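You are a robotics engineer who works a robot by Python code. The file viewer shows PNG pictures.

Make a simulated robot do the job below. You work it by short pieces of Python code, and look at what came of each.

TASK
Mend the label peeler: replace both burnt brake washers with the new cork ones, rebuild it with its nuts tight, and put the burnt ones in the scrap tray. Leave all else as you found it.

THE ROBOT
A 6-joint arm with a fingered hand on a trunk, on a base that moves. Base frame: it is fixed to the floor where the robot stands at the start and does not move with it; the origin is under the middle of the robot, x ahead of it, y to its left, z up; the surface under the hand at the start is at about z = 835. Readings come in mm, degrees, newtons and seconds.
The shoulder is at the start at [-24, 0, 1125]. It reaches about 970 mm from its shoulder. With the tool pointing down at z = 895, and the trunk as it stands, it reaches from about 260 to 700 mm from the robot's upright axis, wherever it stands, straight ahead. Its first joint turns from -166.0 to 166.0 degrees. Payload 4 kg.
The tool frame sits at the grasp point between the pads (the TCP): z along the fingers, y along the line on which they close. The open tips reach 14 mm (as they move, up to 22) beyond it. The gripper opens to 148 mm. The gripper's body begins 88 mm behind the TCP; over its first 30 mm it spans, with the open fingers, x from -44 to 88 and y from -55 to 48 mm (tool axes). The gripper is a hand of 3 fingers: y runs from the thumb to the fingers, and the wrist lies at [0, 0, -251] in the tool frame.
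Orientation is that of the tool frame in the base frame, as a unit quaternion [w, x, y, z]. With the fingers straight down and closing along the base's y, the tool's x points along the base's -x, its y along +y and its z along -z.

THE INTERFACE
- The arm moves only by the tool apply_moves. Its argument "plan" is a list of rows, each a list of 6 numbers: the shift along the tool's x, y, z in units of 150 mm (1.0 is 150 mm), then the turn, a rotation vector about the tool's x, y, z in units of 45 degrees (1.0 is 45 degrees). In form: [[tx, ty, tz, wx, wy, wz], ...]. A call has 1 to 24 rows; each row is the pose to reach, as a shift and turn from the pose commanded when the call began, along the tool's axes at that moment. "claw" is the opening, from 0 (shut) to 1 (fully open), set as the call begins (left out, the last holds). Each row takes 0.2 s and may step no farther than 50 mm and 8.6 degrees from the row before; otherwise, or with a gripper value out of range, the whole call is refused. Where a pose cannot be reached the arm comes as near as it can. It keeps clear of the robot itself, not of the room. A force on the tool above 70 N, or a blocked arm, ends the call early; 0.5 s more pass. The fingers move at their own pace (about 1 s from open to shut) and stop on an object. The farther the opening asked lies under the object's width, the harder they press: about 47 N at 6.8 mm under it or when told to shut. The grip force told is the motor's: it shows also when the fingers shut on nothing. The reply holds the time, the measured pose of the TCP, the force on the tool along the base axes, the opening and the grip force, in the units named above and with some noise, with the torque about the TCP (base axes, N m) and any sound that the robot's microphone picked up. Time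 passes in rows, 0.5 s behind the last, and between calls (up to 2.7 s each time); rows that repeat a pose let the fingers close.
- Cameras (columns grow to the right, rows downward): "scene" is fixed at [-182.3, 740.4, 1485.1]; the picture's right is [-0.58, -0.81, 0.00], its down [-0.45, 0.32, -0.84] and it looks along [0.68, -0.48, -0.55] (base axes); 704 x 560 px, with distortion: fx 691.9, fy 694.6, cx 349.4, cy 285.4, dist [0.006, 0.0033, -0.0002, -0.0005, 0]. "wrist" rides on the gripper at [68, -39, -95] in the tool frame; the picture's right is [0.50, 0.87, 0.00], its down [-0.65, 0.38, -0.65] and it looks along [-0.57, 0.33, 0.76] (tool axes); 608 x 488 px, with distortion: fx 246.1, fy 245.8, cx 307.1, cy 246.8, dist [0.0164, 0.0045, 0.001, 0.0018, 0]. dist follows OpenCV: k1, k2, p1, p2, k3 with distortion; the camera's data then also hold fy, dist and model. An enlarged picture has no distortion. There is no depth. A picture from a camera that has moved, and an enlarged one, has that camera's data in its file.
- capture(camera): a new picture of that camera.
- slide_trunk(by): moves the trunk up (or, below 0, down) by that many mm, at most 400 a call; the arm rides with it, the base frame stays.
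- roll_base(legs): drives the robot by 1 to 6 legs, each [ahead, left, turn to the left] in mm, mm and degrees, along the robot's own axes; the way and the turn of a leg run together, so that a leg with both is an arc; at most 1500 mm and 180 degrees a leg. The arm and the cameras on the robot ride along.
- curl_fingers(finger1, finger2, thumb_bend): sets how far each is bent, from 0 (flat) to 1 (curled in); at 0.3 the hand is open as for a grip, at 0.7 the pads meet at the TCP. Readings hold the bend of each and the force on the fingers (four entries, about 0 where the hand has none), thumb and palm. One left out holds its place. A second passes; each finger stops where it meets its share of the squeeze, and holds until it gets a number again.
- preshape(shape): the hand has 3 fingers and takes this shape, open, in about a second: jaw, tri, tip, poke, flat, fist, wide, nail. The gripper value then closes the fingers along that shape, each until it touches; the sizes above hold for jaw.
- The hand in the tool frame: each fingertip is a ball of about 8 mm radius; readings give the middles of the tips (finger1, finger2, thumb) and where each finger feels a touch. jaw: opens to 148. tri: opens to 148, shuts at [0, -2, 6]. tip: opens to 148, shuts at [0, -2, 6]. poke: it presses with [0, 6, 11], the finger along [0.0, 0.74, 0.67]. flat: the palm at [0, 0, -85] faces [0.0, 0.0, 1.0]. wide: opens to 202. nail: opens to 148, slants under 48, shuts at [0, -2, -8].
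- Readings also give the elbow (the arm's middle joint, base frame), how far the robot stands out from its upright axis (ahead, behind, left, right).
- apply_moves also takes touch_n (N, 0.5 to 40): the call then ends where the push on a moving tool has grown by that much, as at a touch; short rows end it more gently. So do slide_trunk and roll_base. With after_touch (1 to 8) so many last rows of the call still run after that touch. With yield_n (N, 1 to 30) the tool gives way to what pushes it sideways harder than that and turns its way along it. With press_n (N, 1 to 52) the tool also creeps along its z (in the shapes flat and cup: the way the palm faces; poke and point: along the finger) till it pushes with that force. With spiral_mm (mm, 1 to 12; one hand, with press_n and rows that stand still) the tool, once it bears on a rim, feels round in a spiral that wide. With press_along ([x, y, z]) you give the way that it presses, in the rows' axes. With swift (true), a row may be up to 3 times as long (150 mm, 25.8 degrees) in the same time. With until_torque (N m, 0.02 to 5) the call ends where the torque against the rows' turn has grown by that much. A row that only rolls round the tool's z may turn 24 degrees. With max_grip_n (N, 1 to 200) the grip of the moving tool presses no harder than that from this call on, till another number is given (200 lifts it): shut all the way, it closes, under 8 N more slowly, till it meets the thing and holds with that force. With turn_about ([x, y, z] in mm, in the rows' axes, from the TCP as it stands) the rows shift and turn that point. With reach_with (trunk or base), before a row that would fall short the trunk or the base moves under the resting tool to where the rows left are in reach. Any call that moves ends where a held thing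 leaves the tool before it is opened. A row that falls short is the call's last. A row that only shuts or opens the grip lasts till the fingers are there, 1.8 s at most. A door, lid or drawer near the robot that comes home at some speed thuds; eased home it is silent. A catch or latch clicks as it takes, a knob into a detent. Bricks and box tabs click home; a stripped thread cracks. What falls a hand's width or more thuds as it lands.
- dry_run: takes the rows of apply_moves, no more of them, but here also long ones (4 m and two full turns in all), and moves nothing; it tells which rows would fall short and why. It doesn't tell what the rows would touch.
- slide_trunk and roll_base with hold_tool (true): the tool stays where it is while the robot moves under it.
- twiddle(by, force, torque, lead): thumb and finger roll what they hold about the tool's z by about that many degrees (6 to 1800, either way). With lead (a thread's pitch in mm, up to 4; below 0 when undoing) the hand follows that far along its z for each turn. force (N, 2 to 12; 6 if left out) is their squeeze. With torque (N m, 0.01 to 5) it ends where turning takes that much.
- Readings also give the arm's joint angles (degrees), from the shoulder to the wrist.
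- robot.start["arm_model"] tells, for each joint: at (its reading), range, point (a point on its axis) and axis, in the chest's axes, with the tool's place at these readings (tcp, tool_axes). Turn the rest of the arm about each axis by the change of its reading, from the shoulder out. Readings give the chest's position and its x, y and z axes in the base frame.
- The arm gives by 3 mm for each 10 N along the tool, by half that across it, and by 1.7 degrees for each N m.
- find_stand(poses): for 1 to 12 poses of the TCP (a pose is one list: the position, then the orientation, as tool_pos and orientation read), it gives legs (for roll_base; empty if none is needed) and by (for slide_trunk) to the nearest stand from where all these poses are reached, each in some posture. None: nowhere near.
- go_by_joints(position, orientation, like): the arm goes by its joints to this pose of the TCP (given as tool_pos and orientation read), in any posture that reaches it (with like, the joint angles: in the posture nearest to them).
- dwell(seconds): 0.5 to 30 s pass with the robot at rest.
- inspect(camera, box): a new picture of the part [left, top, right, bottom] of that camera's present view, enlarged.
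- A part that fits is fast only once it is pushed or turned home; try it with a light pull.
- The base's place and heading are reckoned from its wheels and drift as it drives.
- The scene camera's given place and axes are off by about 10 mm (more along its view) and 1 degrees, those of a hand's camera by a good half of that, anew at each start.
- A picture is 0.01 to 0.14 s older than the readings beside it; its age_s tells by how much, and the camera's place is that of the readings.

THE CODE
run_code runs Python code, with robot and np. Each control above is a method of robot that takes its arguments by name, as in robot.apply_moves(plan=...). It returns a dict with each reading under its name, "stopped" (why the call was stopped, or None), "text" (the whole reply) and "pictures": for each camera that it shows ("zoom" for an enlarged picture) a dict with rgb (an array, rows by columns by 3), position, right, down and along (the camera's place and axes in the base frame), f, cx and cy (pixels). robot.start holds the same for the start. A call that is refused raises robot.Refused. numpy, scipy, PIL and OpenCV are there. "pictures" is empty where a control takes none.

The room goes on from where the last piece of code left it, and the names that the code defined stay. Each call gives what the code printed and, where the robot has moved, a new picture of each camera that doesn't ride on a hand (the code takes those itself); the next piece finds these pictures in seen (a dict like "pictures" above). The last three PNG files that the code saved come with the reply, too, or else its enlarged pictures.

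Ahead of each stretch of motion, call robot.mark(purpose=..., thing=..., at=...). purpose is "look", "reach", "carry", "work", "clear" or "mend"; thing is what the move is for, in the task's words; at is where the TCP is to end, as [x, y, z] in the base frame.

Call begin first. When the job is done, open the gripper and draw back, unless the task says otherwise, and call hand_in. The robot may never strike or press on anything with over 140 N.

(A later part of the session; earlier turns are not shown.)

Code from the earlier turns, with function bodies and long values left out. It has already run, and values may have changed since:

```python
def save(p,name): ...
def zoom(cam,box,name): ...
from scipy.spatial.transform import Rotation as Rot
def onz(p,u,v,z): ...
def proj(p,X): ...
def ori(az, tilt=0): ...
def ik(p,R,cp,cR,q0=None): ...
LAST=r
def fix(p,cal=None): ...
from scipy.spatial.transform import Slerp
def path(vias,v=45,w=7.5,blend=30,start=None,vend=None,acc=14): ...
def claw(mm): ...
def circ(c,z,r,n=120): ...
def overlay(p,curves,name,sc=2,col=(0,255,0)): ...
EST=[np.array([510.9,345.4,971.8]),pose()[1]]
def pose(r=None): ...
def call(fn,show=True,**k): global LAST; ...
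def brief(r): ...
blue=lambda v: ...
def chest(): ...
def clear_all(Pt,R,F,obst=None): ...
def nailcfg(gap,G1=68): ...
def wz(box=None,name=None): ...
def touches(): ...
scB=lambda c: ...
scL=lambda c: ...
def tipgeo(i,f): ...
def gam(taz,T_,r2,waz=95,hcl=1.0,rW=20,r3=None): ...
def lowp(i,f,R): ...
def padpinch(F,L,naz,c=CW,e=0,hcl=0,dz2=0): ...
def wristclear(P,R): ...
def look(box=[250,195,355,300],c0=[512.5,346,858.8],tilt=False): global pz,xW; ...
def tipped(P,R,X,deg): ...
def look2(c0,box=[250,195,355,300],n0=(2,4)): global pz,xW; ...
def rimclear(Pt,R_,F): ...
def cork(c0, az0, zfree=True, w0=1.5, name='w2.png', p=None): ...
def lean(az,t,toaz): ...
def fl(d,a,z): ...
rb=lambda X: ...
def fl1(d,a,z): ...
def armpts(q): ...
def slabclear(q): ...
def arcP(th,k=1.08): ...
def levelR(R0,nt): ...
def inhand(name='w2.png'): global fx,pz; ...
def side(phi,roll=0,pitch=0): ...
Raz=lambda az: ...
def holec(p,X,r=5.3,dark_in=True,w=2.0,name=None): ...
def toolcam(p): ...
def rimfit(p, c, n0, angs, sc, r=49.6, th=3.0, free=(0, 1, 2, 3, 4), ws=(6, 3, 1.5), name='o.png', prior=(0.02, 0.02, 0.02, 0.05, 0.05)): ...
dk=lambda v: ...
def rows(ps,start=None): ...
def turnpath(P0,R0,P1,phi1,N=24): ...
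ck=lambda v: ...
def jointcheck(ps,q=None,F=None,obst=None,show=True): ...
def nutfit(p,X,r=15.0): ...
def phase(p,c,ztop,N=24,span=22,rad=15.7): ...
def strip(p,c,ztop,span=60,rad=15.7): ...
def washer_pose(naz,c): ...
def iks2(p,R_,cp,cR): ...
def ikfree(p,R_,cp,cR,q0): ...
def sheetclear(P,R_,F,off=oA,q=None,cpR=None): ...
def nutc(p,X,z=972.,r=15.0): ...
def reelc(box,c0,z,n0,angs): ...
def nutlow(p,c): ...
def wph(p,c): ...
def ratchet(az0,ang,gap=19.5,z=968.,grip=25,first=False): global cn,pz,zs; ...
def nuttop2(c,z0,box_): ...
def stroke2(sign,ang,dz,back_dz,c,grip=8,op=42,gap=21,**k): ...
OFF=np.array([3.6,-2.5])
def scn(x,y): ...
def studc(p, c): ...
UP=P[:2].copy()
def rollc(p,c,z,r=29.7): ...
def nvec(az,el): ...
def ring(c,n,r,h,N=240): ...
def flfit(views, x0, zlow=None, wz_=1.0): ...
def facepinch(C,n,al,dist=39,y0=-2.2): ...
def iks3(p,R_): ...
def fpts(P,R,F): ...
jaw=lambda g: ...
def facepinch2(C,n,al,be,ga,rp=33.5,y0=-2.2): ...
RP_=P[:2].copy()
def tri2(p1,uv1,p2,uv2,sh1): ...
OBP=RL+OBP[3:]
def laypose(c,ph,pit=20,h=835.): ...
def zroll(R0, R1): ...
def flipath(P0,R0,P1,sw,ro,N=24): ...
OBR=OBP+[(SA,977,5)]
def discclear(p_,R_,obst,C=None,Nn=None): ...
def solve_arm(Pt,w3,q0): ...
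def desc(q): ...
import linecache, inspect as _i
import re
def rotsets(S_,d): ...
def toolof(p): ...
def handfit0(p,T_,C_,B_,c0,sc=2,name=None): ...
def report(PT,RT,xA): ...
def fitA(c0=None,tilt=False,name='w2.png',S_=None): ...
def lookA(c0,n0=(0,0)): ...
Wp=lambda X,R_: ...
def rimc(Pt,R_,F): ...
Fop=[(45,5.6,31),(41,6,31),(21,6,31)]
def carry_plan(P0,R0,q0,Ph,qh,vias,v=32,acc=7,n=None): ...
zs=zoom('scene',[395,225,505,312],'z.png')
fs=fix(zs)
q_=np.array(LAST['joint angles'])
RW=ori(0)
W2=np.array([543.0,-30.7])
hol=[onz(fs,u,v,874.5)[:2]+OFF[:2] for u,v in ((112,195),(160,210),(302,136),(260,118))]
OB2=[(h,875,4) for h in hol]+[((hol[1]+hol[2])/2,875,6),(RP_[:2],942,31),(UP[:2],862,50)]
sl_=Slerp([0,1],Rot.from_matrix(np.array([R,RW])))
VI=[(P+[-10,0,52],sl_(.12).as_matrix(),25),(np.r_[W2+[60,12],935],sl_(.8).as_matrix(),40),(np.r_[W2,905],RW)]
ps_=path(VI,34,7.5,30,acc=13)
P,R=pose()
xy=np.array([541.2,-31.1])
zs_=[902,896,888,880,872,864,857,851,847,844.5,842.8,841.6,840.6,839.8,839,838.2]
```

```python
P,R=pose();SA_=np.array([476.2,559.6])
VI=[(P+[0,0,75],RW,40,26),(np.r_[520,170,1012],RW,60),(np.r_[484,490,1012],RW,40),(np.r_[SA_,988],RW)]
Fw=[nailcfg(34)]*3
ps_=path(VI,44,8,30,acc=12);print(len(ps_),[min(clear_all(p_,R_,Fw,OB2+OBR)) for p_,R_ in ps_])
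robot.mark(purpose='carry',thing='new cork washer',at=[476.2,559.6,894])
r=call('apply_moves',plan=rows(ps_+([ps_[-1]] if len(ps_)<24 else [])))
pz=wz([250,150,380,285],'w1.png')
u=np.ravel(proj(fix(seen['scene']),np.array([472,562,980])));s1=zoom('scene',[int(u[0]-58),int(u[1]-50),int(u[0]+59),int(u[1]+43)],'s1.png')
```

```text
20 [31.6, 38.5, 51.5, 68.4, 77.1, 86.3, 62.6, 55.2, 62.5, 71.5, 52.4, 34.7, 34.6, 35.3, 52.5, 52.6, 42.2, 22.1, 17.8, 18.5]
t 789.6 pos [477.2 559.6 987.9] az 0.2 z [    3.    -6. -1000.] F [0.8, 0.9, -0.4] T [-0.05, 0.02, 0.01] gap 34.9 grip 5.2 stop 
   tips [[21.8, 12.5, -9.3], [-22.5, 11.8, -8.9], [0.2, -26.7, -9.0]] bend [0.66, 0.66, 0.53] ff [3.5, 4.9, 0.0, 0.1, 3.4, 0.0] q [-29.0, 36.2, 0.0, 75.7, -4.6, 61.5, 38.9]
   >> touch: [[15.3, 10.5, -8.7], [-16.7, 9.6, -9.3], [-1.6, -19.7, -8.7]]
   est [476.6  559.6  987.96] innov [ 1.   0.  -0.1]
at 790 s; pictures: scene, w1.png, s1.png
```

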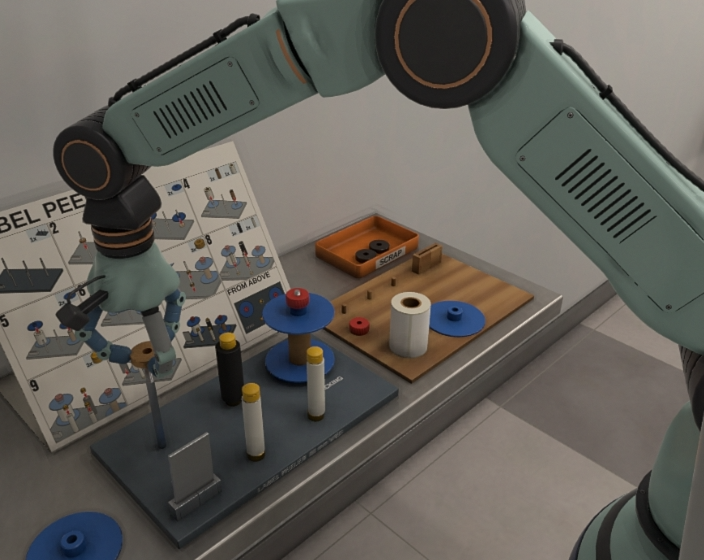

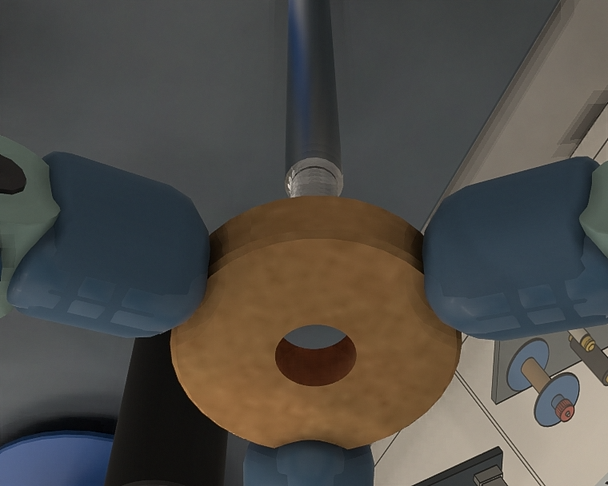

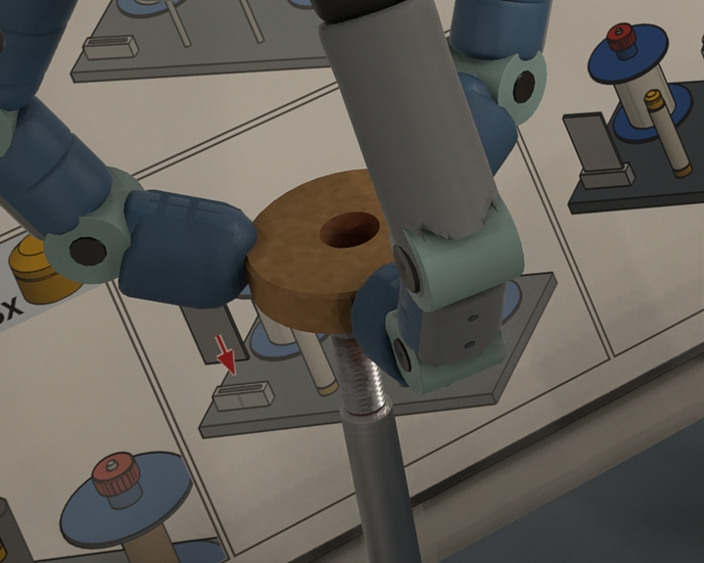

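```python
P,R=pose();f=fix(pz);fs=fix(s1)
uc=np.array([np.cos(np.radians(120)),np.sin(np.radians(120))])
for z in (997.5,999,1000.5):
    a,b=onz(f,316,323.5,z),onz(f,316,386,z);l,r_=onz(f,171,335,z-.8),onz(f,461,335,z-.8)
    print(z,'hole',(a+b)/2,np.linalg.norm(a-b).round(1),np.linalg.norm(onz(f,275,355,z)-onz(f,357,355,z)).round(1),'OD',np.linalg.norm(l-r_).round(1),'scene',onz(fs,350,230,z))
for z in (955,956,957): print('shoulder',z,onz(f,314,157,z)[:2]-5*uc,(onz(f,285,182,z)+onz(f,344,182,z))[:2]/2,'scene',onz(fs,367,413,z))
print(ring(P+[0,0,10.5],120))
```

```text
997.5 hole [476.05 560.78 997.5 ] 11.2 11.0 OD 38.6 scene [470.73 559.88 997.5 ]
999 hole [475.34 561.9  999.  ] 11.0 10.9 OD 38.0 scene [468.76 560.45 999.  ]
1000.5 hole [ 474.62  563.02 1000.5 ] 10.9 10.7 OD 37.3 scene [ 466.79  561.02 1000.5 ]
shoulder 955 [475.47 562.19] [475.51 562.52] scene [469.51 563.48 955.  ]
shoulder 956 [475.17 562.65] [475.19 563.02] scene [468.3  563.83 956.  ]
shoulder 957 [474.87 563.11] [474.87 563.51] scene [467.1  564.17 957.  ]
Traceback (most recent call last):
  File "code465", line 7, in <module>
    print(ring(P+[0,0,10.5],120))
          ~~~~^^^^^^^^^^^^^^^^^^
TypeError: ring() missing 2 required positional arguments: 'r' and 'h'
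at 790 s; pictures: none, as the robot has not moved
```

```python
P,R=pose()
xy=P[:2]+[-1.4,3.1]
zs_=[986.5,984,980,976,971,966,961,958,955.5,953,949]+list(np.arange(944,893,-5.))
r=call('apply_moves',plan=rows([(np.r_[xy+(P[:2]-xy)*max(0,1-(i+1)/2),z],RW) for i,z in enumerate(zs_)]),touch_n=2.2)
touches()
pz=wz([250,150,380,285],'w1.png')
u=np.ravel(proj(fix(seen['scene']),np.array([472,562,LAST['tool_pos'][2]])));s1=zoom('scene',[int(u[0]-58),int(u[1]-50),int(u[0]+59),int(u[1]+43)],'s1.png')
```

```text
t 791.3 pos [475.1 562.3 976.3] az 0.2 z [    3.    -3. -1000.] F [-0.3, -0.7, -0.2] T [0.01, -0.03, 0.0] gap 34.9 grip 5.9 stop stopped in row 6: the force on the tool changed by as much as was asked; the commanded pos
   tips [[20.6, 11.4, -8.0], [-22.5, 11.8, -8.9], [0.2, -26.7, -9.0]] bend [0.66, 0.66, 0.53] ff [3.9, 5.0, 0.0, 0.1, 3.6, 0.1] q [-29.3, 37.1, 0.0, 76.2, -4.6, 60.1, 39.3]
   >> touch: [[15.8, 10.5, -8.9], [-16.7, 9.3, -9.0], [-1.9, -20.5, -9.2]]
   est [475.1 562.3 976.3] innov None
  touch 0 from tip (world) [-0.89 -4.8   0.91] at [485.53 578.15 985.18]
  touch 1 from tip (world) [-2.52  5.79  0.08] at [484.42 545.65 985.37]
  touch 2 from tip (world) [ 6.21 -2.08  0.22] at [454.58 560.37 985.45]
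  tips (world) [array([486.94, 539.86, 985.3 ]), array([448.37, 562.45, 985.22])]
at 791 s; pictures: scene, w1.png, s1.png
```

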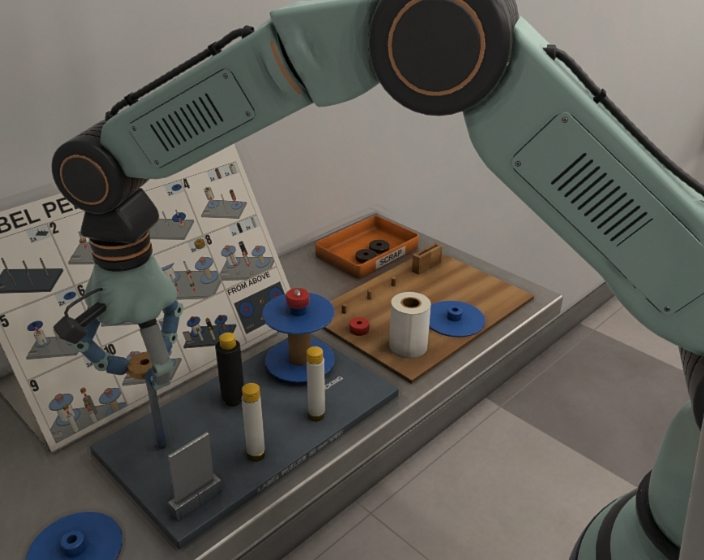

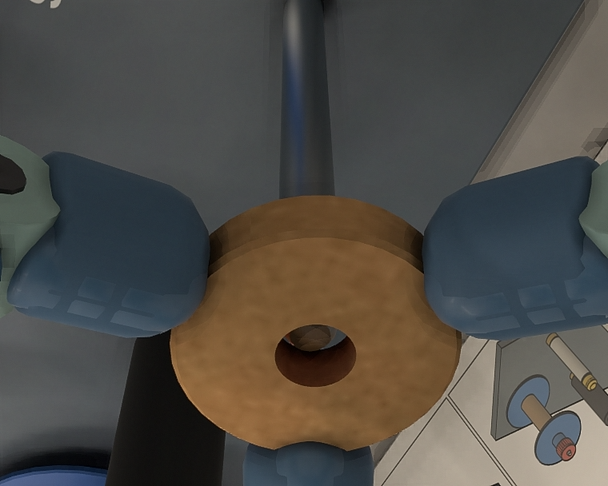

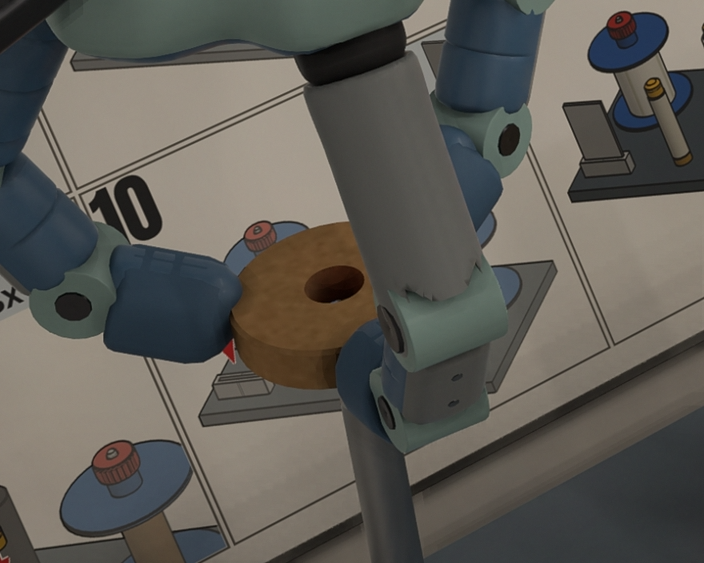

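```python
P,R=pose()
xy=P[:2]+[.3,-1.9]
zs_=[977.2,977,975,972,968,963,959,956,953,949]+list(np.arange(944,893,-5.))
r=call('apply_moves',plan=rows([(np.r_[xy+(P[:2]-xy)*max(0,1-(i+1)/1.5),z],RW) for i,z in enumerate(zs_)]),touch_n=2.2)
touches()
pz=wz([250,150,380,285],'w1.png')
```

```text
t 796.0 pos [475.9 561.3 893.6] az -0.4 z [   -3.     3. -1000.] F [-0.5, 0.8, -0.1] T [0.05, 0.01, 0.01] gap 34.8 grip 6.0 stop 
   tips [[20.6, 11.4, -8.0], [-22.8, 12.8, -8.5], [0.2, -26.7, -9.0]] bend [0.66, 0.66, 0.53] ff [4.3, 5.1, 0.0, 0.0, 3.7, 0.1] q [-28.3, 43.6, 0.0, 78.6, -4.4, 51.3, 39.3]
   >> touch: [[16.0, 9.7, -7.6], [-17.5, 8.6, -7.8], [-2.6, -20.2, -9.1]]
   est [475.6  560.76 893.84] innov [ 0.5  0.9 -0.4]
  touch 0 from tip (world) [-1.72 -4.59 -0.4 ] at [485.37 576.71 901.45]
  touch 1 from tip (world) [-4.18  5.32 -0.69] at [484.15 543.22 901.6 ]
  touch 2 from tip (world) [ 6.49 -2.82  0.09] at [455.4  558.22 902.96]
  tips (world) [array([488.33, 537.9 , 902.29]), array([448.91, 561.04, 902.88])]
at 796 s; pictures: scene, w1.png
```

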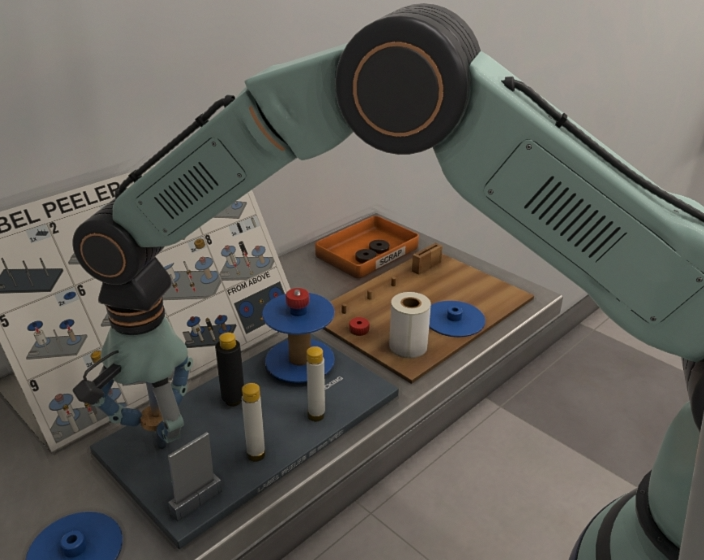

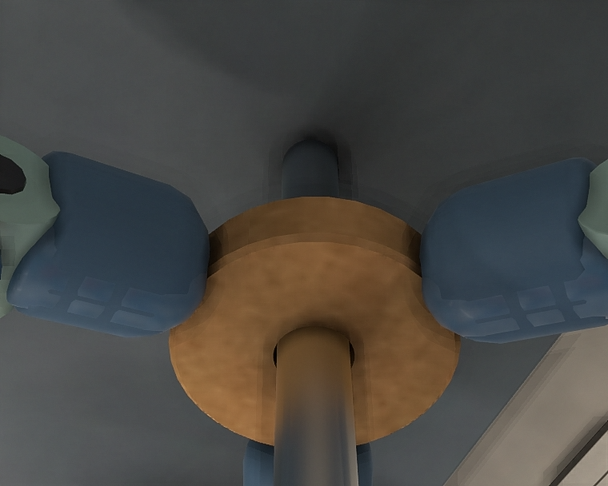

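```python
robot.mark(purpose='clear',thing='new cork washer',at=[475.6,560.8,1000.0])
r=call('apply_moves',plan=[[0]*6]*2,claw=claw(46))
pz=wz([250,130,380,265],'w1.png')
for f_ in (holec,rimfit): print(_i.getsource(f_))
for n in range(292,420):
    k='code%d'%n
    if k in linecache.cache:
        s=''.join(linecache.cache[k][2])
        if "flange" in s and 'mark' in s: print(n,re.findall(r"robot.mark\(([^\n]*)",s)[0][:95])
```

```text
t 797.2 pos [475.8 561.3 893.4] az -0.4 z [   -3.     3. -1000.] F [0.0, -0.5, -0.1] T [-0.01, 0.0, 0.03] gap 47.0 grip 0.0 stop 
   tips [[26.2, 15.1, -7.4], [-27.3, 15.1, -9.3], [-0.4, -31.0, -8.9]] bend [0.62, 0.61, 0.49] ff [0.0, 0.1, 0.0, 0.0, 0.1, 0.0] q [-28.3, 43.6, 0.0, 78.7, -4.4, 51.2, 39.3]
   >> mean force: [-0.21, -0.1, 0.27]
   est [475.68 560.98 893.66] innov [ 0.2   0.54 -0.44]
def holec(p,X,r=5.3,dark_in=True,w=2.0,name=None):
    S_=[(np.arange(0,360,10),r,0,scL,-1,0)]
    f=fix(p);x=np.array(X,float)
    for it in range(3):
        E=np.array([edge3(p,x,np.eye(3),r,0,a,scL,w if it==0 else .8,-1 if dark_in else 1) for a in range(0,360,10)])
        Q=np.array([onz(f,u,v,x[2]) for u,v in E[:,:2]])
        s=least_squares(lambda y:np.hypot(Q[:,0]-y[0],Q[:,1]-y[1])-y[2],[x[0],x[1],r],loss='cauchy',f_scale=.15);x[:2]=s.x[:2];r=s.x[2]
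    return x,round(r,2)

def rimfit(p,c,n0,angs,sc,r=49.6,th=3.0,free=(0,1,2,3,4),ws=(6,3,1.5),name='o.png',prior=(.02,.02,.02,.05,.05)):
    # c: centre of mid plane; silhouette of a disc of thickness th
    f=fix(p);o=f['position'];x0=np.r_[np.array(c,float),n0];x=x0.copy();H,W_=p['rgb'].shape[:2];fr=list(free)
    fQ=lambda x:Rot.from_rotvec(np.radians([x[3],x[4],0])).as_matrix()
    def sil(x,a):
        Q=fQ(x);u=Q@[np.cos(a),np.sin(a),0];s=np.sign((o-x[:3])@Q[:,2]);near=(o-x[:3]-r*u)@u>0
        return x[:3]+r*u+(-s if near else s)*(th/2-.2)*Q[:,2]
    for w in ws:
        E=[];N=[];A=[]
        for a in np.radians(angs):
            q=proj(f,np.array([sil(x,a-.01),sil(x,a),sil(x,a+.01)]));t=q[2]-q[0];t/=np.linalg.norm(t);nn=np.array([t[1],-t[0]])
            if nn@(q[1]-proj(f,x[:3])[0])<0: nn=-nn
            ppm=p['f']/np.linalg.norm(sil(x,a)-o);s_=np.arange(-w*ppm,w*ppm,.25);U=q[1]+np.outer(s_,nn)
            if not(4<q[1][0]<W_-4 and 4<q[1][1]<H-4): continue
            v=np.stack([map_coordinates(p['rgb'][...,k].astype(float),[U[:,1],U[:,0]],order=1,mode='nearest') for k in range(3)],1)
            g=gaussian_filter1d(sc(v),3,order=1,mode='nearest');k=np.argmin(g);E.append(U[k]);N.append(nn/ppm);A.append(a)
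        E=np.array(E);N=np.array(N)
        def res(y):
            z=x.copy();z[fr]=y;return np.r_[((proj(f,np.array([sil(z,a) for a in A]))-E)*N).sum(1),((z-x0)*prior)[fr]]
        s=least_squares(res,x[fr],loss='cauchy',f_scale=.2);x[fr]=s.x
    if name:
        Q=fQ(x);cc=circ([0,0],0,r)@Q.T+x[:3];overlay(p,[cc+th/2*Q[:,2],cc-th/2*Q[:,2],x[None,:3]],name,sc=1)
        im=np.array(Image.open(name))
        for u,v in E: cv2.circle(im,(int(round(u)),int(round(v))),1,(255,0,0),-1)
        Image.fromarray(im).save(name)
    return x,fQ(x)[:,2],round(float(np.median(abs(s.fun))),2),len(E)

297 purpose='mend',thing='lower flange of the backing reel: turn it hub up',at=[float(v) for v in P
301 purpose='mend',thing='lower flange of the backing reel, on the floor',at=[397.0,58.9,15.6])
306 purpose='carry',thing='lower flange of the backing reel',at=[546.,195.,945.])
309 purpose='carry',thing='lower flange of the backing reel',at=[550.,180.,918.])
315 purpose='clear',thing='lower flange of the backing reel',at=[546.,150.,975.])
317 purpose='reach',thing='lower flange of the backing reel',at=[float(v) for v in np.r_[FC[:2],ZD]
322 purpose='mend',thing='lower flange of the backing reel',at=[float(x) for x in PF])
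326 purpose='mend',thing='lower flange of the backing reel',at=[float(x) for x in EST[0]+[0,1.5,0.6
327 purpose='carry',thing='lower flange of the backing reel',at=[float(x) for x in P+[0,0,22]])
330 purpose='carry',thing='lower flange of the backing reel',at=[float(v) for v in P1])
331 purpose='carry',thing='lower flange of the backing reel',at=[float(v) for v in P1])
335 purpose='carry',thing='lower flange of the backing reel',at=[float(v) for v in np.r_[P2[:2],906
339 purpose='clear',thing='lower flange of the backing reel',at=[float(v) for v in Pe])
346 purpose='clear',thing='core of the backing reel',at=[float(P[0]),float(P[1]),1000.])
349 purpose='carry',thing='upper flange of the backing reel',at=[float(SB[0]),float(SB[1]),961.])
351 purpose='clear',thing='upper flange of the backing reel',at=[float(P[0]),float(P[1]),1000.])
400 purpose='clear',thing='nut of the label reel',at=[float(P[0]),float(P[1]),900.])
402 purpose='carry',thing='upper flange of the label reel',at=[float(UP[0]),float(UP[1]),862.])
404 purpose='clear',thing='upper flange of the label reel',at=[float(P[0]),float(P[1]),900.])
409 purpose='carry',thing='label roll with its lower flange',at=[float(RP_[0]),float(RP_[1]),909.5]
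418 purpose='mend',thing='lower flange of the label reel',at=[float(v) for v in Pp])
at 797 s; pictures: scene, w1.png
```

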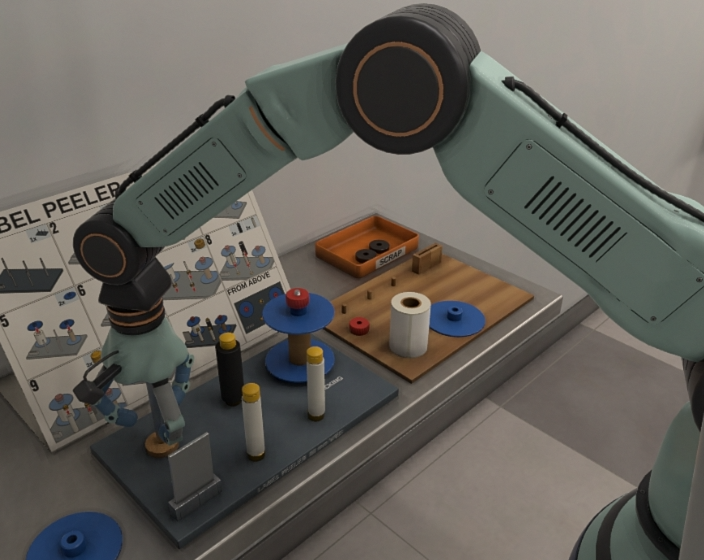

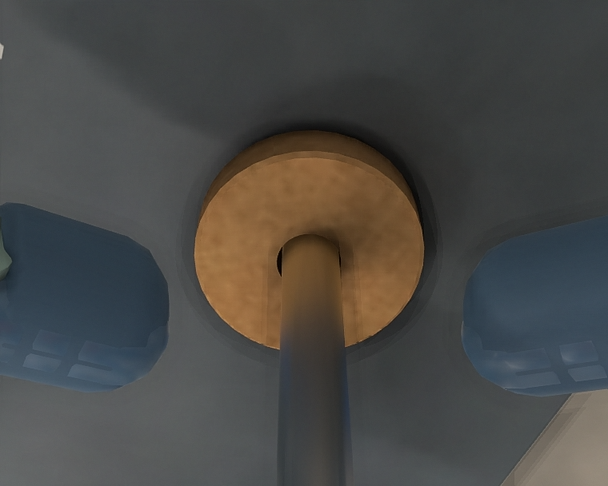

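```python
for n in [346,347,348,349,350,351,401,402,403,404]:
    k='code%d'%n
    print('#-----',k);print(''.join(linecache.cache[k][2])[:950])
print(cork([475.6,560.8,859],120,name=None))
zs=zoom('scene',[15,465,135,560],'z.png');print(OBP)
```

```text
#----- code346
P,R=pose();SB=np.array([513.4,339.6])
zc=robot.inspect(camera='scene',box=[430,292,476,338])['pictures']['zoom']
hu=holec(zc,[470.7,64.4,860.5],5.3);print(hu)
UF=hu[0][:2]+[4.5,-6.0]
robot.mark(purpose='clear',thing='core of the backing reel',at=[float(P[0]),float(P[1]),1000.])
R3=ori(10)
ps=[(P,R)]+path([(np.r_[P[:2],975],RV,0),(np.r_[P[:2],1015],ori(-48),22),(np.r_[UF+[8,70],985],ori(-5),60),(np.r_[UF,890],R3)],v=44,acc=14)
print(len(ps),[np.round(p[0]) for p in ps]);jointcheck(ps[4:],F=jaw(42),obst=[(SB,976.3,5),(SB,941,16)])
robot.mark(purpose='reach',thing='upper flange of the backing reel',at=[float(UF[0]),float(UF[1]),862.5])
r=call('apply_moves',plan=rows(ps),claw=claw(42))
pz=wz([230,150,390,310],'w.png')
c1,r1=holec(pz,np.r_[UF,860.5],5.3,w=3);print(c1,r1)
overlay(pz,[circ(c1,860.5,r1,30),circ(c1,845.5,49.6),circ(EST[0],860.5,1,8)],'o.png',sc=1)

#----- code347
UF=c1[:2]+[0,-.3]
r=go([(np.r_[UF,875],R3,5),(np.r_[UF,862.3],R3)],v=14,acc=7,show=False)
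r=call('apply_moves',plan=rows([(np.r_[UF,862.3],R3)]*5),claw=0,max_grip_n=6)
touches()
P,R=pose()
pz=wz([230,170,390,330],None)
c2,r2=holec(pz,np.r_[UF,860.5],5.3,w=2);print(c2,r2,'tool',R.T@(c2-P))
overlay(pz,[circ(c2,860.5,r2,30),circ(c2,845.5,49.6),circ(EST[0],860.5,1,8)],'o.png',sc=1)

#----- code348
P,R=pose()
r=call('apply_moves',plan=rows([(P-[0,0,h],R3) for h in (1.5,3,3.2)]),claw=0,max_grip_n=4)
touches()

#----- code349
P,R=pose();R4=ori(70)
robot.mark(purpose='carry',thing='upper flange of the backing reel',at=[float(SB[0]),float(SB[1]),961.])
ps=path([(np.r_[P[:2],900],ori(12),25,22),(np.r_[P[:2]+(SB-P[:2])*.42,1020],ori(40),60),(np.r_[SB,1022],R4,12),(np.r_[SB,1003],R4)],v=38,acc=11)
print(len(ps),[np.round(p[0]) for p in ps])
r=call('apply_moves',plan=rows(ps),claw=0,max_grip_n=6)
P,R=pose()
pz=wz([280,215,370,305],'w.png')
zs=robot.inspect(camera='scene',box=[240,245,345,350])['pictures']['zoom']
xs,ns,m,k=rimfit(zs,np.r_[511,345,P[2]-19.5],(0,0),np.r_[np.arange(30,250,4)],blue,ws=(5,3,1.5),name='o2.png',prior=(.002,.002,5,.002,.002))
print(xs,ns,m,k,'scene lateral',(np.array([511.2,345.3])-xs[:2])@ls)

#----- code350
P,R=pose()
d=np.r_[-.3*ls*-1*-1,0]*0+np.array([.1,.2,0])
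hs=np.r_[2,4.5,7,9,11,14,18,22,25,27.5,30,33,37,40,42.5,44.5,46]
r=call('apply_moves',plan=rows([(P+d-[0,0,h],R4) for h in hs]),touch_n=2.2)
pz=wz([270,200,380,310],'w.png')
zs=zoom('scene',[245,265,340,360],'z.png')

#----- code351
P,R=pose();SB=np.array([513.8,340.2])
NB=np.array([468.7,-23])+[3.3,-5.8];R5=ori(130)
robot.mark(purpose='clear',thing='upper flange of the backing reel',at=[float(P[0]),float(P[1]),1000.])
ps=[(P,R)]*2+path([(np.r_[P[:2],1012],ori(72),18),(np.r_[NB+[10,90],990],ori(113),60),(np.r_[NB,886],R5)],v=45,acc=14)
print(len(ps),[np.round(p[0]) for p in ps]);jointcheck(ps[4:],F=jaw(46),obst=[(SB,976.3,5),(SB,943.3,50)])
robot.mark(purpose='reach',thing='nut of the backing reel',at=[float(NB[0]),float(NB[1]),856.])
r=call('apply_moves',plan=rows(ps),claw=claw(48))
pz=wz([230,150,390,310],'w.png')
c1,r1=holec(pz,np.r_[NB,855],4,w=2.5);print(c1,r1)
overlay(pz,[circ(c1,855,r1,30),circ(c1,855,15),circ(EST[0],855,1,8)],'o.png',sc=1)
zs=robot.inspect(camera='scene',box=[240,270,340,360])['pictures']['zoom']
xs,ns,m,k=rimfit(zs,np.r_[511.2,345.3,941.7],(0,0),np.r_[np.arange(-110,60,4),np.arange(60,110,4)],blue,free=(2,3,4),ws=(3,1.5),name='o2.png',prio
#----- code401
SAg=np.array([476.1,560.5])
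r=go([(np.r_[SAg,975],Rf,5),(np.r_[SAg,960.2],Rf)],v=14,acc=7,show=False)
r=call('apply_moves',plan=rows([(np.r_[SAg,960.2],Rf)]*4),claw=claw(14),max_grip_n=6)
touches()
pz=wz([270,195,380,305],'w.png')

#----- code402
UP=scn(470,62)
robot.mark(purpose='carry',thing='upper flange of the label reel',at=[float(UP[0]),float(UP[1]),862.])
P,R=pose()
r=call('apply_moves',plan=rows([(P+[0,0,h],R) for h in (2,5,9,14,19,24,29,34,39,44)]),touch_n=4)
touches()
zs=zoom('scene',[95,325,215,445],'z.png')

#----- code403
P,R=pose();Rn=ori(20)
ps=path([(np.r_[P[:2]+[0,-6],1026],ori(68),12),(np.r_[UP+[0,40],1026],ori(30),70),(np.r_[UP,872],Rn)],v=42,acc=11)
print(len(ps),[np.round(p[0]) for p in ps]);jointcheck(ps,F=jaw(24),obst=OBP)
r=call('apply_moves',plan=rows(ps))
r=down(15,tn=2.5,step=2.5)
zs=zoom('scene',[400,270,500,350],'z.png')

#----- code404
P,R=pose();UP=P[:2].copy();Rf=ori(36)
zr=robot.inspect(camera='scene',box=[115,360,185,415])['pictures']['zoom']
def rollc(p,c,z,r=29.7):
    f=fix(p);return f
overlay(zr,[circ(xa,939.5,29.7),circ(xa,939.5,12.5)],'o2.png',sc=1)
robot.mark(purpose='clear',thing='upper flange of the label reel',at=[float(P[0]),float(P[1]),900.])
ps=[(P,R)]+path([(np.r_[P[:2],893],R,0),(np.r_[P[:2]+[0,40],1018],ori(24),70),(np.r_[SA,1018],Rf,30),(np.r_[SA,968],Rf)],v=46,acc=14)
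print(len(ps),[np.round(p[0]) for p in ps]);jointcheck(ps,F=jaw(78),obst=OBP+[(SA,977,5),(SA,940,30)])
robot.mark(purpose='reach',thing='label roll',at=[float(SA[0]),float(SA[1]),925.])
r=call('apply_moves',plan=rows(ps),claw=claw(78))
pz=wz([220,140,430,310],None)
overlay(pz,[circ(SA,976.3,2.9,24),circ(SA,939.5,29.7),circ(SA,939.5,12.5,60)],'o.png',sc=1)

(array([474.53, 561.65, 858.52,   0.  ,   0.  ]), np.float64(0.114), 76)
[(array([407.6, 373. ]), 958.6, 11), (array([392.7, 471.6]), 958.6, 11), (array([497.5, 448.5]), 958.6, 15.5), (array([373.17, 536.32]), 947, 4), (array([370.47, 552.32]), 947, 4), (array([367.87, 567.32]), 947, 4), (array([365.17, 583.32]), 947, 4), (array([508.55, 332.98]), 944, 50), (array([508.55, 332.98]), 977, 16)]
at 797 s; pictures: z.png
```

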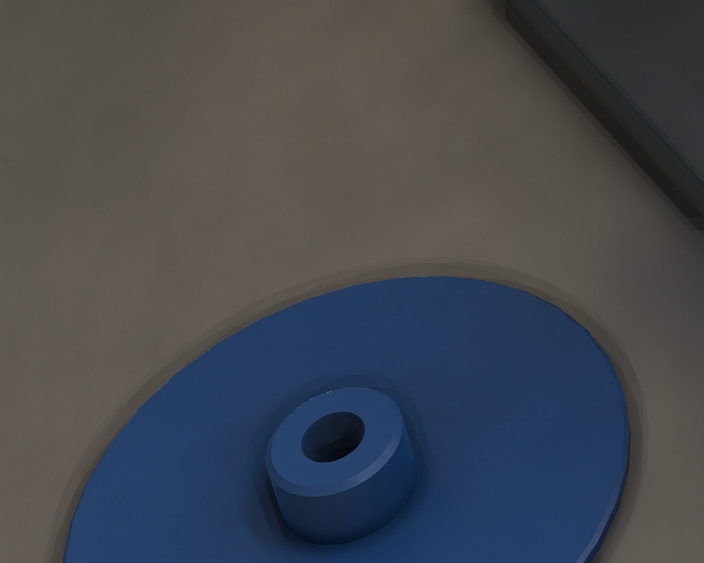

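```python
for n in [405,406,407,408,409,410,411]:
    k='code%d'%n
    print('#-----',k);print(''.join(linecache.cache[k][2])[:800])
zs2=zoom('scene',[0,200,190,450],'z2.png')
```

```text
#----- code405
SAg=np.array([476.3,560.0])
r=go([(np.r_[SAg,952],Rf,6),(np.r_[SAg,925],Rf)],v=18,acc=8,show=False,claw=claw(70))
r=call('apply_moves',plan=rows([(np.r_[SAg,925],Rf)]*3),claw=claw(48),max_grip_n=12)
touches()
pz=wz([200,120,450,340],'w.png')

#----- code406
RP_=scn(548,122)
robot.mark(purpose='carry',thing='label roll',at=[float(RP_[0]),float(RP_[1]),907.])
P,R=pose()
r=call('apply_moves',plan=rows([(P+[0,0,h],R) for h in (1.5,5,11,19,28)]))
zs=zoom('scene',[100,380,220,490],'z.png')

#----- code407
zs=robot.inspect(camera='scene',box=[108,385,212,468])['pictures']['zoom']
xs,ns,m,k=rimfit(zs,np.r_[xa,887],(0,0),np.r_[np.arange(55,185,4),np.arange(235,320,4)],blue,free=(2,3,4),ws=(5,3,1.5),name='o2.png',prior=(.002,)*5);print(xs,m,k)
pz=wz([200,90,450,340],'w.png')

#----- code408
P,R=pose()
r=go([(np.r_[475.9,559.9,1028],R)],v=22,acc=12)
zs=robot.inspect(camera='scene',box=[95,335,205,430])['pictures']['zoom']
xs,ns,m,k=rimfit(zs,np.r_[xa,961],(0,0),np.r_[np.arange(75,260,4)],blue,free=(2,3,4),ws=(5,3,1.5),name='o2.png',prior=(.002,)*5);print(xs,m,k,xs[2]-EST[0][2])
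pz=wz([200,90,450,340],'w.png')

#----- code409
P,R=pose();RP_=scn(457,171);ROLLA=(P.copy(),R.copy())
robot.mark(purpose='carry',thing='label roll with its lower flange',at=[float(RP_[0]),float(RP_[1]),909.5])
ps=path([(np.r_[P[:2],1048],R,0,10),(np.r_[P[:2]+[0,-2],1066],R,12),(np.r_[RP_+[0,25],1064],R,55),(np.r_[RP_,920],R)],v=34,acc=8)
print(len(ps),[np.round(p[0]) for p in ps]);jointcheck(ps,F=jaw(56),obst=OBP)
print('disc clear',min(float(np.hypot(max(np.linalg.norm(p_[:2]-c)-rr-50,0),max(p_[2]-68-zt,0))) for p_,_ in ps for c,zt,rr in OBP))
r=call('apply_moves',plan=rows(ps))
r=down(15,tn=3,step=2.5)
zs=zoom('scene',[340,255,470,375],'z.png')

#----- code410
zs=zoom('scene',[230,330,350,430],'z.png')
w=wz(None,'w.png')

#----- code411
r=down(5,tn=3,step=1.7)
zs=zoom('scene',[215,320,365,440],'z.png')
at 797 s; pictures: z2.png
```

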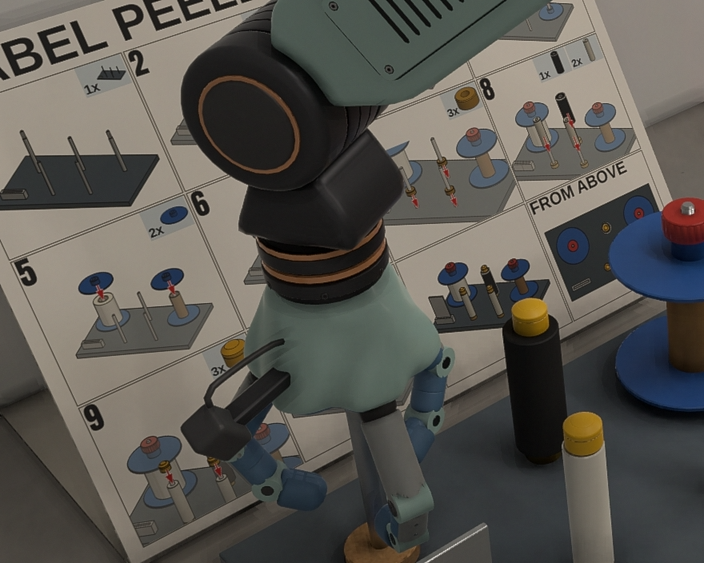

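```python
hu=holec(zs,onz(fix(zs),333,437,853),5.3);print(hu)
LF=hu[0][:2]+OFF[:2];print(LF)
P,R=pose();R3=ori(0)
ps=path([(np.r_[P[:2],985],R3,0),(np.r_[P[:2]+[-8,14],1003],R3,12),(np.r_[LF+[14,-25],975],R3,45),(np.r_[LF,895],R3)],v=36,acc=13)
print(len(ps),[np.round(p[0]).tolist() for p in ps]);OBS=OBP+[(np.array([475.6,560.8]),976.3,4.6)]
print([min(clear_all(p_,R_,[nailcfg(46)]*3,OBS)) for p_,R_ in ps],min(clear_all(ps[-1][0],R3,jaw(148),OBS)),sheetclear(ps[-1][0],R3,jaw(148),OFF));jointcheck(ps)
robot.mark(purpose='reach',thing='lower flange of the label reel',at=[float(LF[0]),float(LF[1]),855.])
r=call('apply_moves',plan=rows(ps))
r=call('preshape',shape='jaw')
pz=wz([230,110,390,270],'w.png')
c1,r1=holec(pz,np.r_[LF,853],5.3,w=3);print(c1,r1)
overlay(pz,[circ(c1,853,r1,30),circ(c1,838,49.6),circ(c1,853,11.3,40)],'o.png',sc=1)
```

```text
(array([394.64, 698.4 , 853.  ]), np.float64(5.5))
[398.24 695.9 ]
11 [[476.0, 561.0, 904.0], [476.0, 561.0, 926.0], [476.0, 561.0, 960.0], [472.0, 567.0, 992.0], [456.0, 595.0, 997.0], [439.0, 624.0, 989.0], [423.0, 653.0, 977.0], [410.0, 675.0, 954.0], [403.0, 687.0, 924.0], [400.0, 693.0, 904.0], [398.0, 696.0, 895.0]]
[13.2, 17.8, 17.8, 22.6, 20.7, 24.8, 43.4, 54.8, 63.9, 71.2, 71.7] 46.7 (106, 197)
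11 max joint step 4.0 err 0.0 clear 1000000000.0 end [-43.  50.   0.  67.  -6.  57.  54.] min|q6| 52
t 799.9 pos [397.8 695.7 894.5] az 0.1 z [   -4.     1. -1000.] F [-0.7, -0.3, 0.4] T [0.0, 0.03, -0.02] gap 47.2 grip 0.1 stop 
   tips [[27.2, 15.2, -8.1], [-27.3, 15.1, -9.3], [-0.4, -31.0, -8.9]] bend [0.62, 0.61, 0.49] ff [0.1, 0.0, 0.1, 0.0, 0.1, 0.1] q [-42.5, 49.9, 0.0, 67.7, -6.0, 56.9, 53.4]
   est [398.06 695.82 894.8 ] innov [-0.44 -0.2  -0.5 ]
t 800.8 pos [397.9 695.6 894.6] az 0.1 z [   -4.     1. -1000.] F [-0.8, -0.1, -0.2] T [0.0, 0.01, 0.02] gap 142.8 grip 0.1 stop 
   tips [[69.5, 41.4, 6.2], [-69.2, 41.0, 5.8], [0.0, -81.4, 6.2]] bend [0.31, 0.31, 0.32] ff [0.0, 0.0, 0.0, 0.0, 0.0, 0.0] q [-42.5, 49.9, 0.0, 67.7, -5.9, 56.8, 53.4]
   est [398.   695.73 894.72] innov [-0.16 -0.22 -0.2 ]
[401.21 697.81 853.  ] 5.43
at 801 s; pictures: scene, w.png, o.png
```

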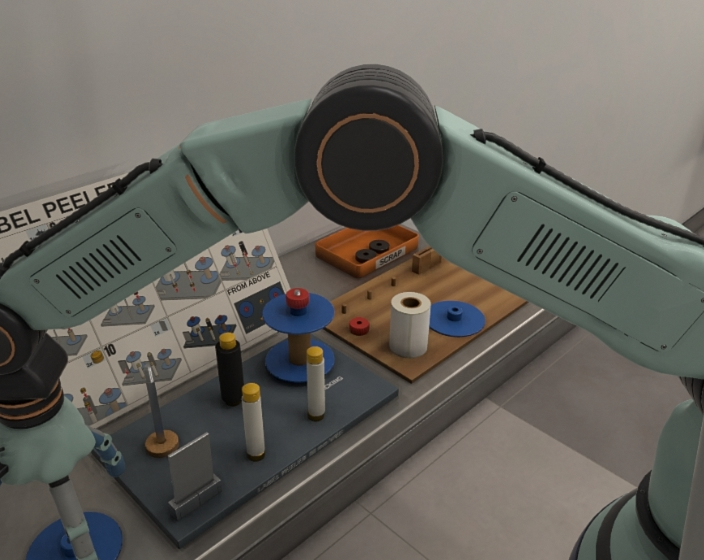

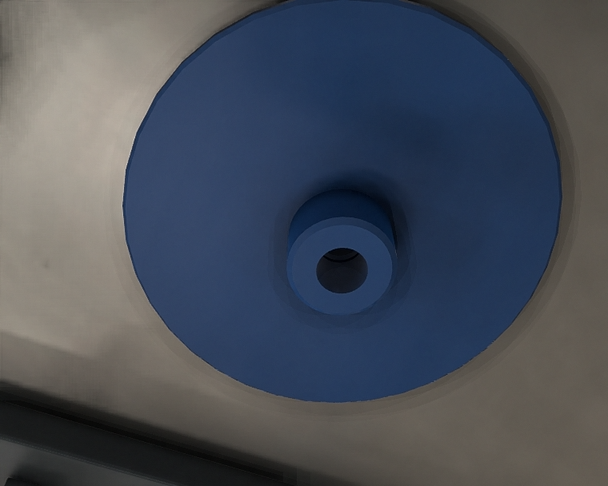

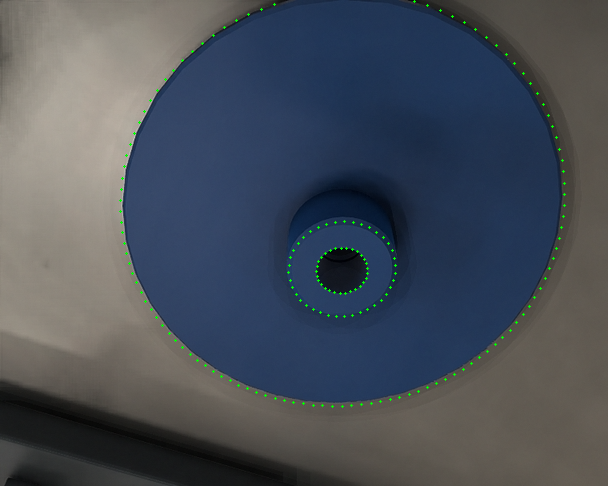

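```python
P,R=pose();LF=np.array([401.4,697.3])
zs_=[892,886,878,870,863,858.5,855.5,854.3]
r=call('apply_moves',plan=rows([(np.r_[LF+(P[:2]-LF)*max(0,1-(i+1)/4),z],R3) for i,z in enumerate(zs_)]),claw=claw(38),touch_n=2.5)
touches()
r=call('apply_moves',plan=rows([(np.r_[LF,max(854.3,pose()[0][2])],R3)]*4),claw=claw(14),max_grip_n=6)
touches()
P,R=pose()
pz=wz([230,170,390,330],None)
c2,r2=holec(pz,np.r_[LF,853],5.3,w=2);print(c2,r2,'tool',R.T@(c2-P))
overlay(pz,[circ(c2,853,r2,30),circ(c2,838,49.6),circ(EST[0],853,1,8)],'o.png',sc=1)
```

```text
t 803.2 pos [401.6 696.8 855.4] az 0.1 z [   -4.     1. -1000.] F [-0.5, -0.2, 0.7] T [-0.02, 0.0, -0.03] gap 39.9 grip 0.1 stop 
   tips [[20.4, 11.1, 3.7], [-19.4, 11.3, 3.4], [-0.4, -27.4, 4.8]] bend [0.62, 0.63, 0.59] ff [0.1, 0.1, 0.0, 0.1, 0.0, 0.0] q [-42.0, 54.0, 0.0, 66.5, -6.1, 54.0, 53.2]
   est [401.48 697.1  854.74] innov [ 0.2 -0.5  1.1]
  tips (world) [array([412.79, 677.71, 851.3 ]), array([374.07, 696.68, 850.  ])]
t 804.2 pos [401.4 697.  855.8] az 0.0 z [    4.    -4. -1000.] F [-0.8, -0.2, -0.2] T [-0.03, -0.01, 0.02] gap 21.2 grip 5.2 stop 
   tips [[15.0, 7.7, 5.7], [-15.0, 8.5, 5.7], [-0.1, -17.3, 6.2]] bend [0.66, 0.65, 0.64] ff [4.2, 4.6, 0.0, 0.1, 4.0, 0.0] q [-42.2, 54.0, 0.0, 66.5, -6.7, 53.9, 53.9]
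   >> mean force: [-0.14, -0.07, 0.05]
   >> touch: [[9.7, 6.0, 5.1], [-9.4, 6.0, 6.3], [-1.2, -12.7, 6.8]]
   est [401.4  697.18 855.16] innov [ 0.   -0.3   1.06]
  touch 0 from tip (world) [-1.7  -5.3   0.61] at [407.41 706.87 850.06]
  touch 1 from tip (world) [-2.5   5.6  -0.62] at [407.41 687.77 848.9 ]
  touch 2 from tip (world) [ 4.6  -1.1  -0.59] at [388.71 695.97 848.34]
  tips (world) [array([409.91, 682.17, 849.51]), array([384.11, 697.07, 848.93])]
[400.85 698.38 853.  ] 5.44 tool [ 1.21 -0.55  2.16]
at 804 s; pictures: scene, o.png
```

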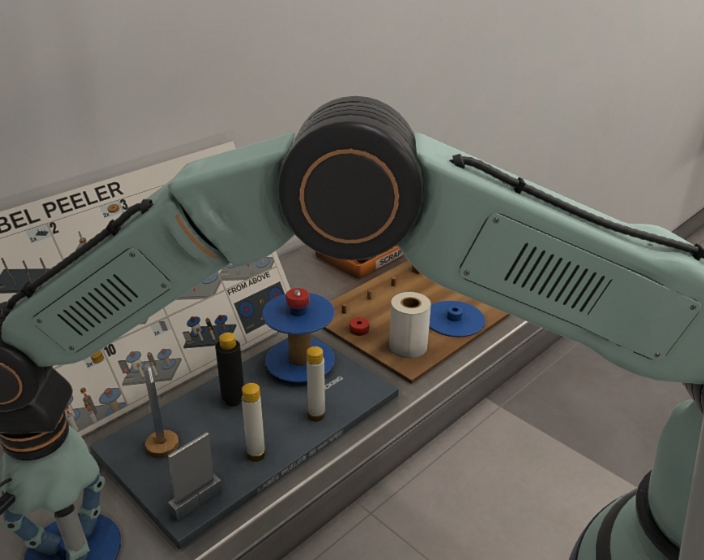

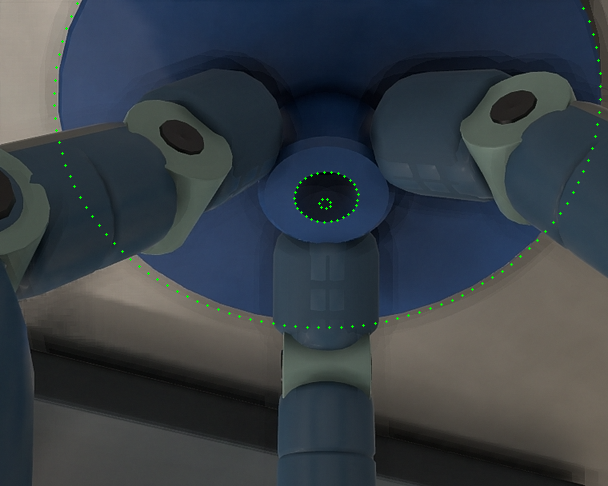

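```python
pw=wz([170,90,450,315],None)
xs,ns,m,k=rimfit(pw,np.r_[LF,835.5],(0,0),np.r_[np.arange(20,50,4),np.arange(70,175,4),np.arange(195,225,4),np.arange(262,280,3),np.arange(322,345,3)],blue,free=(0,1,2),ws=(3,1.5,1),name='o2.png',prior=(.002,)*5);print(xs,m,k,'hub top',xs[2]+16.5,'TCP',EST[0])
```

```text
[401.28 697.86 834.53   0.     0.  ] 0.16 57 hub top 851.0267565840123 TCP [401.4  697.18 855.16]
at 804 s; pictures: o2.png
```

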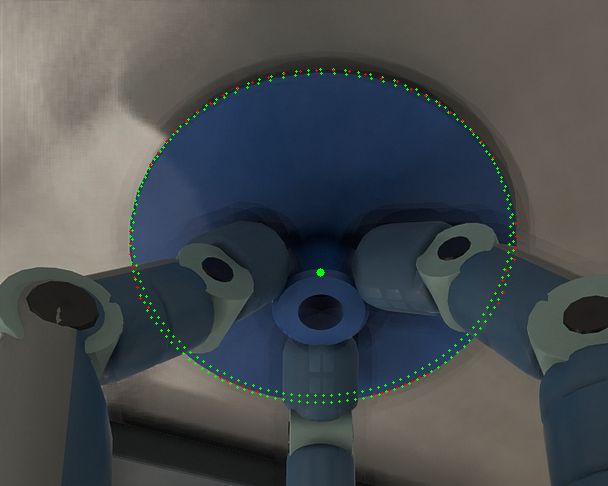

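```python
P,R=pose();Pn=P-[0,0,3.0]
r=call('apply_moves',plan=rows([(P-[0,0,.7],R3),(Pn,R3)]),claw=claw(27),show=False)
r=call('apply_moves',plan=rows([(Pn,R3)]*3),claw=claw(14),max_grip_n=6);touches()
pw=wz([170,90,450,315],None)
xs,ns,m,k=rimfit(pw,np.r_[LF,834.5],(0,0),np.r_[np.arange(20,50,4),np.arange(70,175,4),np.arange(195,225,4),np.arange(262,280,3),np.arange(322,345,3)],blue,free=(0,1,2),ws=(3,1.5,1),name='o2.png',prior=(.002,)*5);print(xs,m,k,'hub top',xs[2]+16.5,'TCP',EST[0])
FT=EST[1].T@(xs[:3]-EST[0]);print(FT)
```

```text
t 806.1 pos [402.4 696.4 853.1] az 0.0 z [    4.    -4. -1000.] F [-0.7, 0.3, 1.7] T [0.03, 0.06, -0.03] gap 22.3 grip 6.3 stop 
   tips [[15.3, 8.5, 4.5], [-13.7, 8.2, 5.0], [-0.1, -17.6, 5.5]] bend [0.65, 0.66, 0.64] ff [4.5, 4.9, 0.1, 0.0, 5.9, 0.1] q [-42.1, 54.3, 0.0, 66.4, -6.7, 53.8, 53.7]
   >> mean force: [-0.5, 0.36, 2.64]
   >> touch: [[10.4, 6.0, 4.5], [-9.9, 6.4, 6.8], [-0.5, -14.1, 8.2]]
   est [401.4  697.18 852.16] innov [ 1.   -0.78  0.94]
  touch 0 from tip (world) [-2.5 -4.9  0. ] at [407.4  707.58 847.66]
  touch 1 from tip (world) [-1.8  3.8 -1.8] at [407.8  687.28 845.36]
  touch 2 from tip (world) [ 3.5 -0.4 -2.7] at [387.3  696.68 843.96]
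  tips (world) [array([409.6 , 683.48, 847.16]), array([383.8 , 697.08, 846.66])]
[401.15 697.87 833.99   0.     0.  ] 0.1 57 hub top 850.4941645313644 TCP [401.4  697.18 852.16]
[ 0.69 -0.25 18.17]
at 806 s; pictures: scene, o2.png
```

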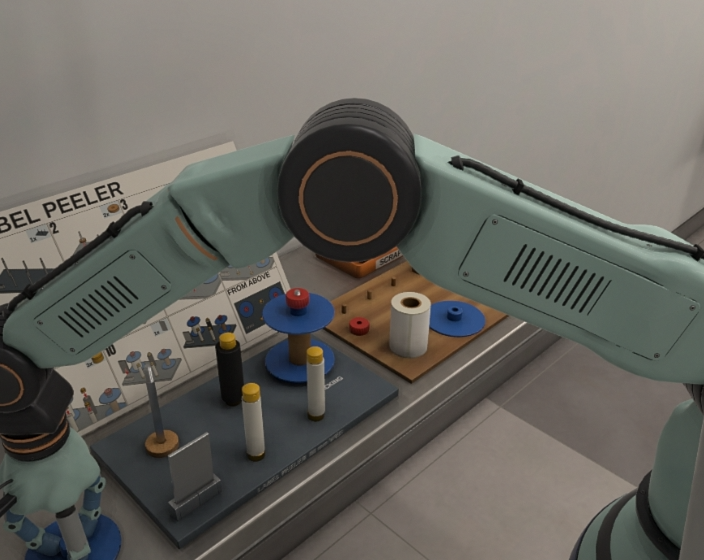

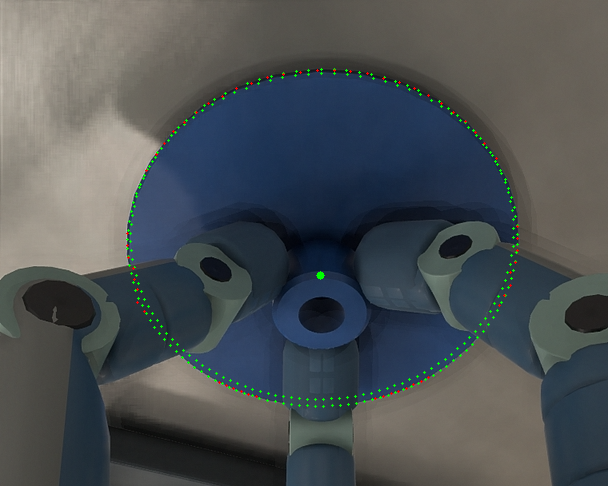

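```python
P,R=pose();SA_=np.array([475.5,560.6])
ps=path([(np.r_[P[:2],900],R3,25,22),(np.r_[P[:2]+(SA_-P[:2])*.45,1018],R3,45),(np.r_[SA_,1018],R3,12),(np.r_[SA_,1002],R3)],v=32,acc=10)
print(len(ps),[round(min(float(np.hypot(max(np.linalg.norm(p_[:2]-c)-rr-50,0),max(p_[2]-20-zt,0))) for c,zt,rr in OBS)) for p_,_ in ps])
robot.mark(purpose='carry',thing='lower flange of the label reel',at=[475.5,560.6,894.])
r=call('apply_moves',plan=rows(ps+[ps[-1]]));touches()
P,R=pose()
pw=wz([170,90,450,315],None)
xs,ns,m,k=rimfit(pw,P+R@FT,(0,0),np.r_[np.arange(20,50,4),np.arange(70,175,4),np.arange(195,225,4),np.arange(262,280,3),np.arange(322,345,3)],blue,ws=(4,2,1),name='o.png',prior=(.002,)*5);print('wrist',xs,m,k)
zs=robot.inspect(camera='scene',box=[85,315,215,445])['pictures']['zoom'];save(zs,'z.png')
```

```text
12 [65, 65, 63, 57, 48, 41, 39, 22, 22, 22, 13, 6]
t 808.9 pos [ 476.5  559.8 1001.1] az 0.2 z [   -3.     6. -1000.] F [-0.5, -0.6, -1.6] T [0.04, 0.01, -0.01] gap 22.3 grip 6.3 stop 
   tips [[15.3, 8.5, 4.5], [-13.7, 8.2, 5.0], [-0.1, -17.6, 5.5]] bend [0.65, 0.66, 0.63] ff [4.3, 4.6, 0.0, 0.0, 4.2, 0.0] q [-28.8, 35.3, 0.0, 75.1, -3.9, 63.0, 38.3]
   >> touch: [[10.1, 5.9, 5.3], [-8.2, 5.6, 6.0], [-0.2, -13.1, 4.8]]
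   est [ 476.2   560.04 1001.37] innov [ 1.  -0.8 -0.9]
  touch 0 from tip (world) [-2.59 -5.2  -0.81] at [482.08 570.16 996.09]
  touch 1 from tip (world) [-2.61  5.5  -0.98] at [481.8  551.86 995.34]
  touch 2 from tip (world) [ 4.5  -0.1   0.69] at [463.09 559.84 996.59]
  tips (world) [array([484.41, 546.37, 996.32]), array([458.59, 559.93, 995.89])]
wrist [475.27 561.43 982.98  -0.16   1.32] 0.1 57
at 809 s; pictures: scene, o.png, z.png
```

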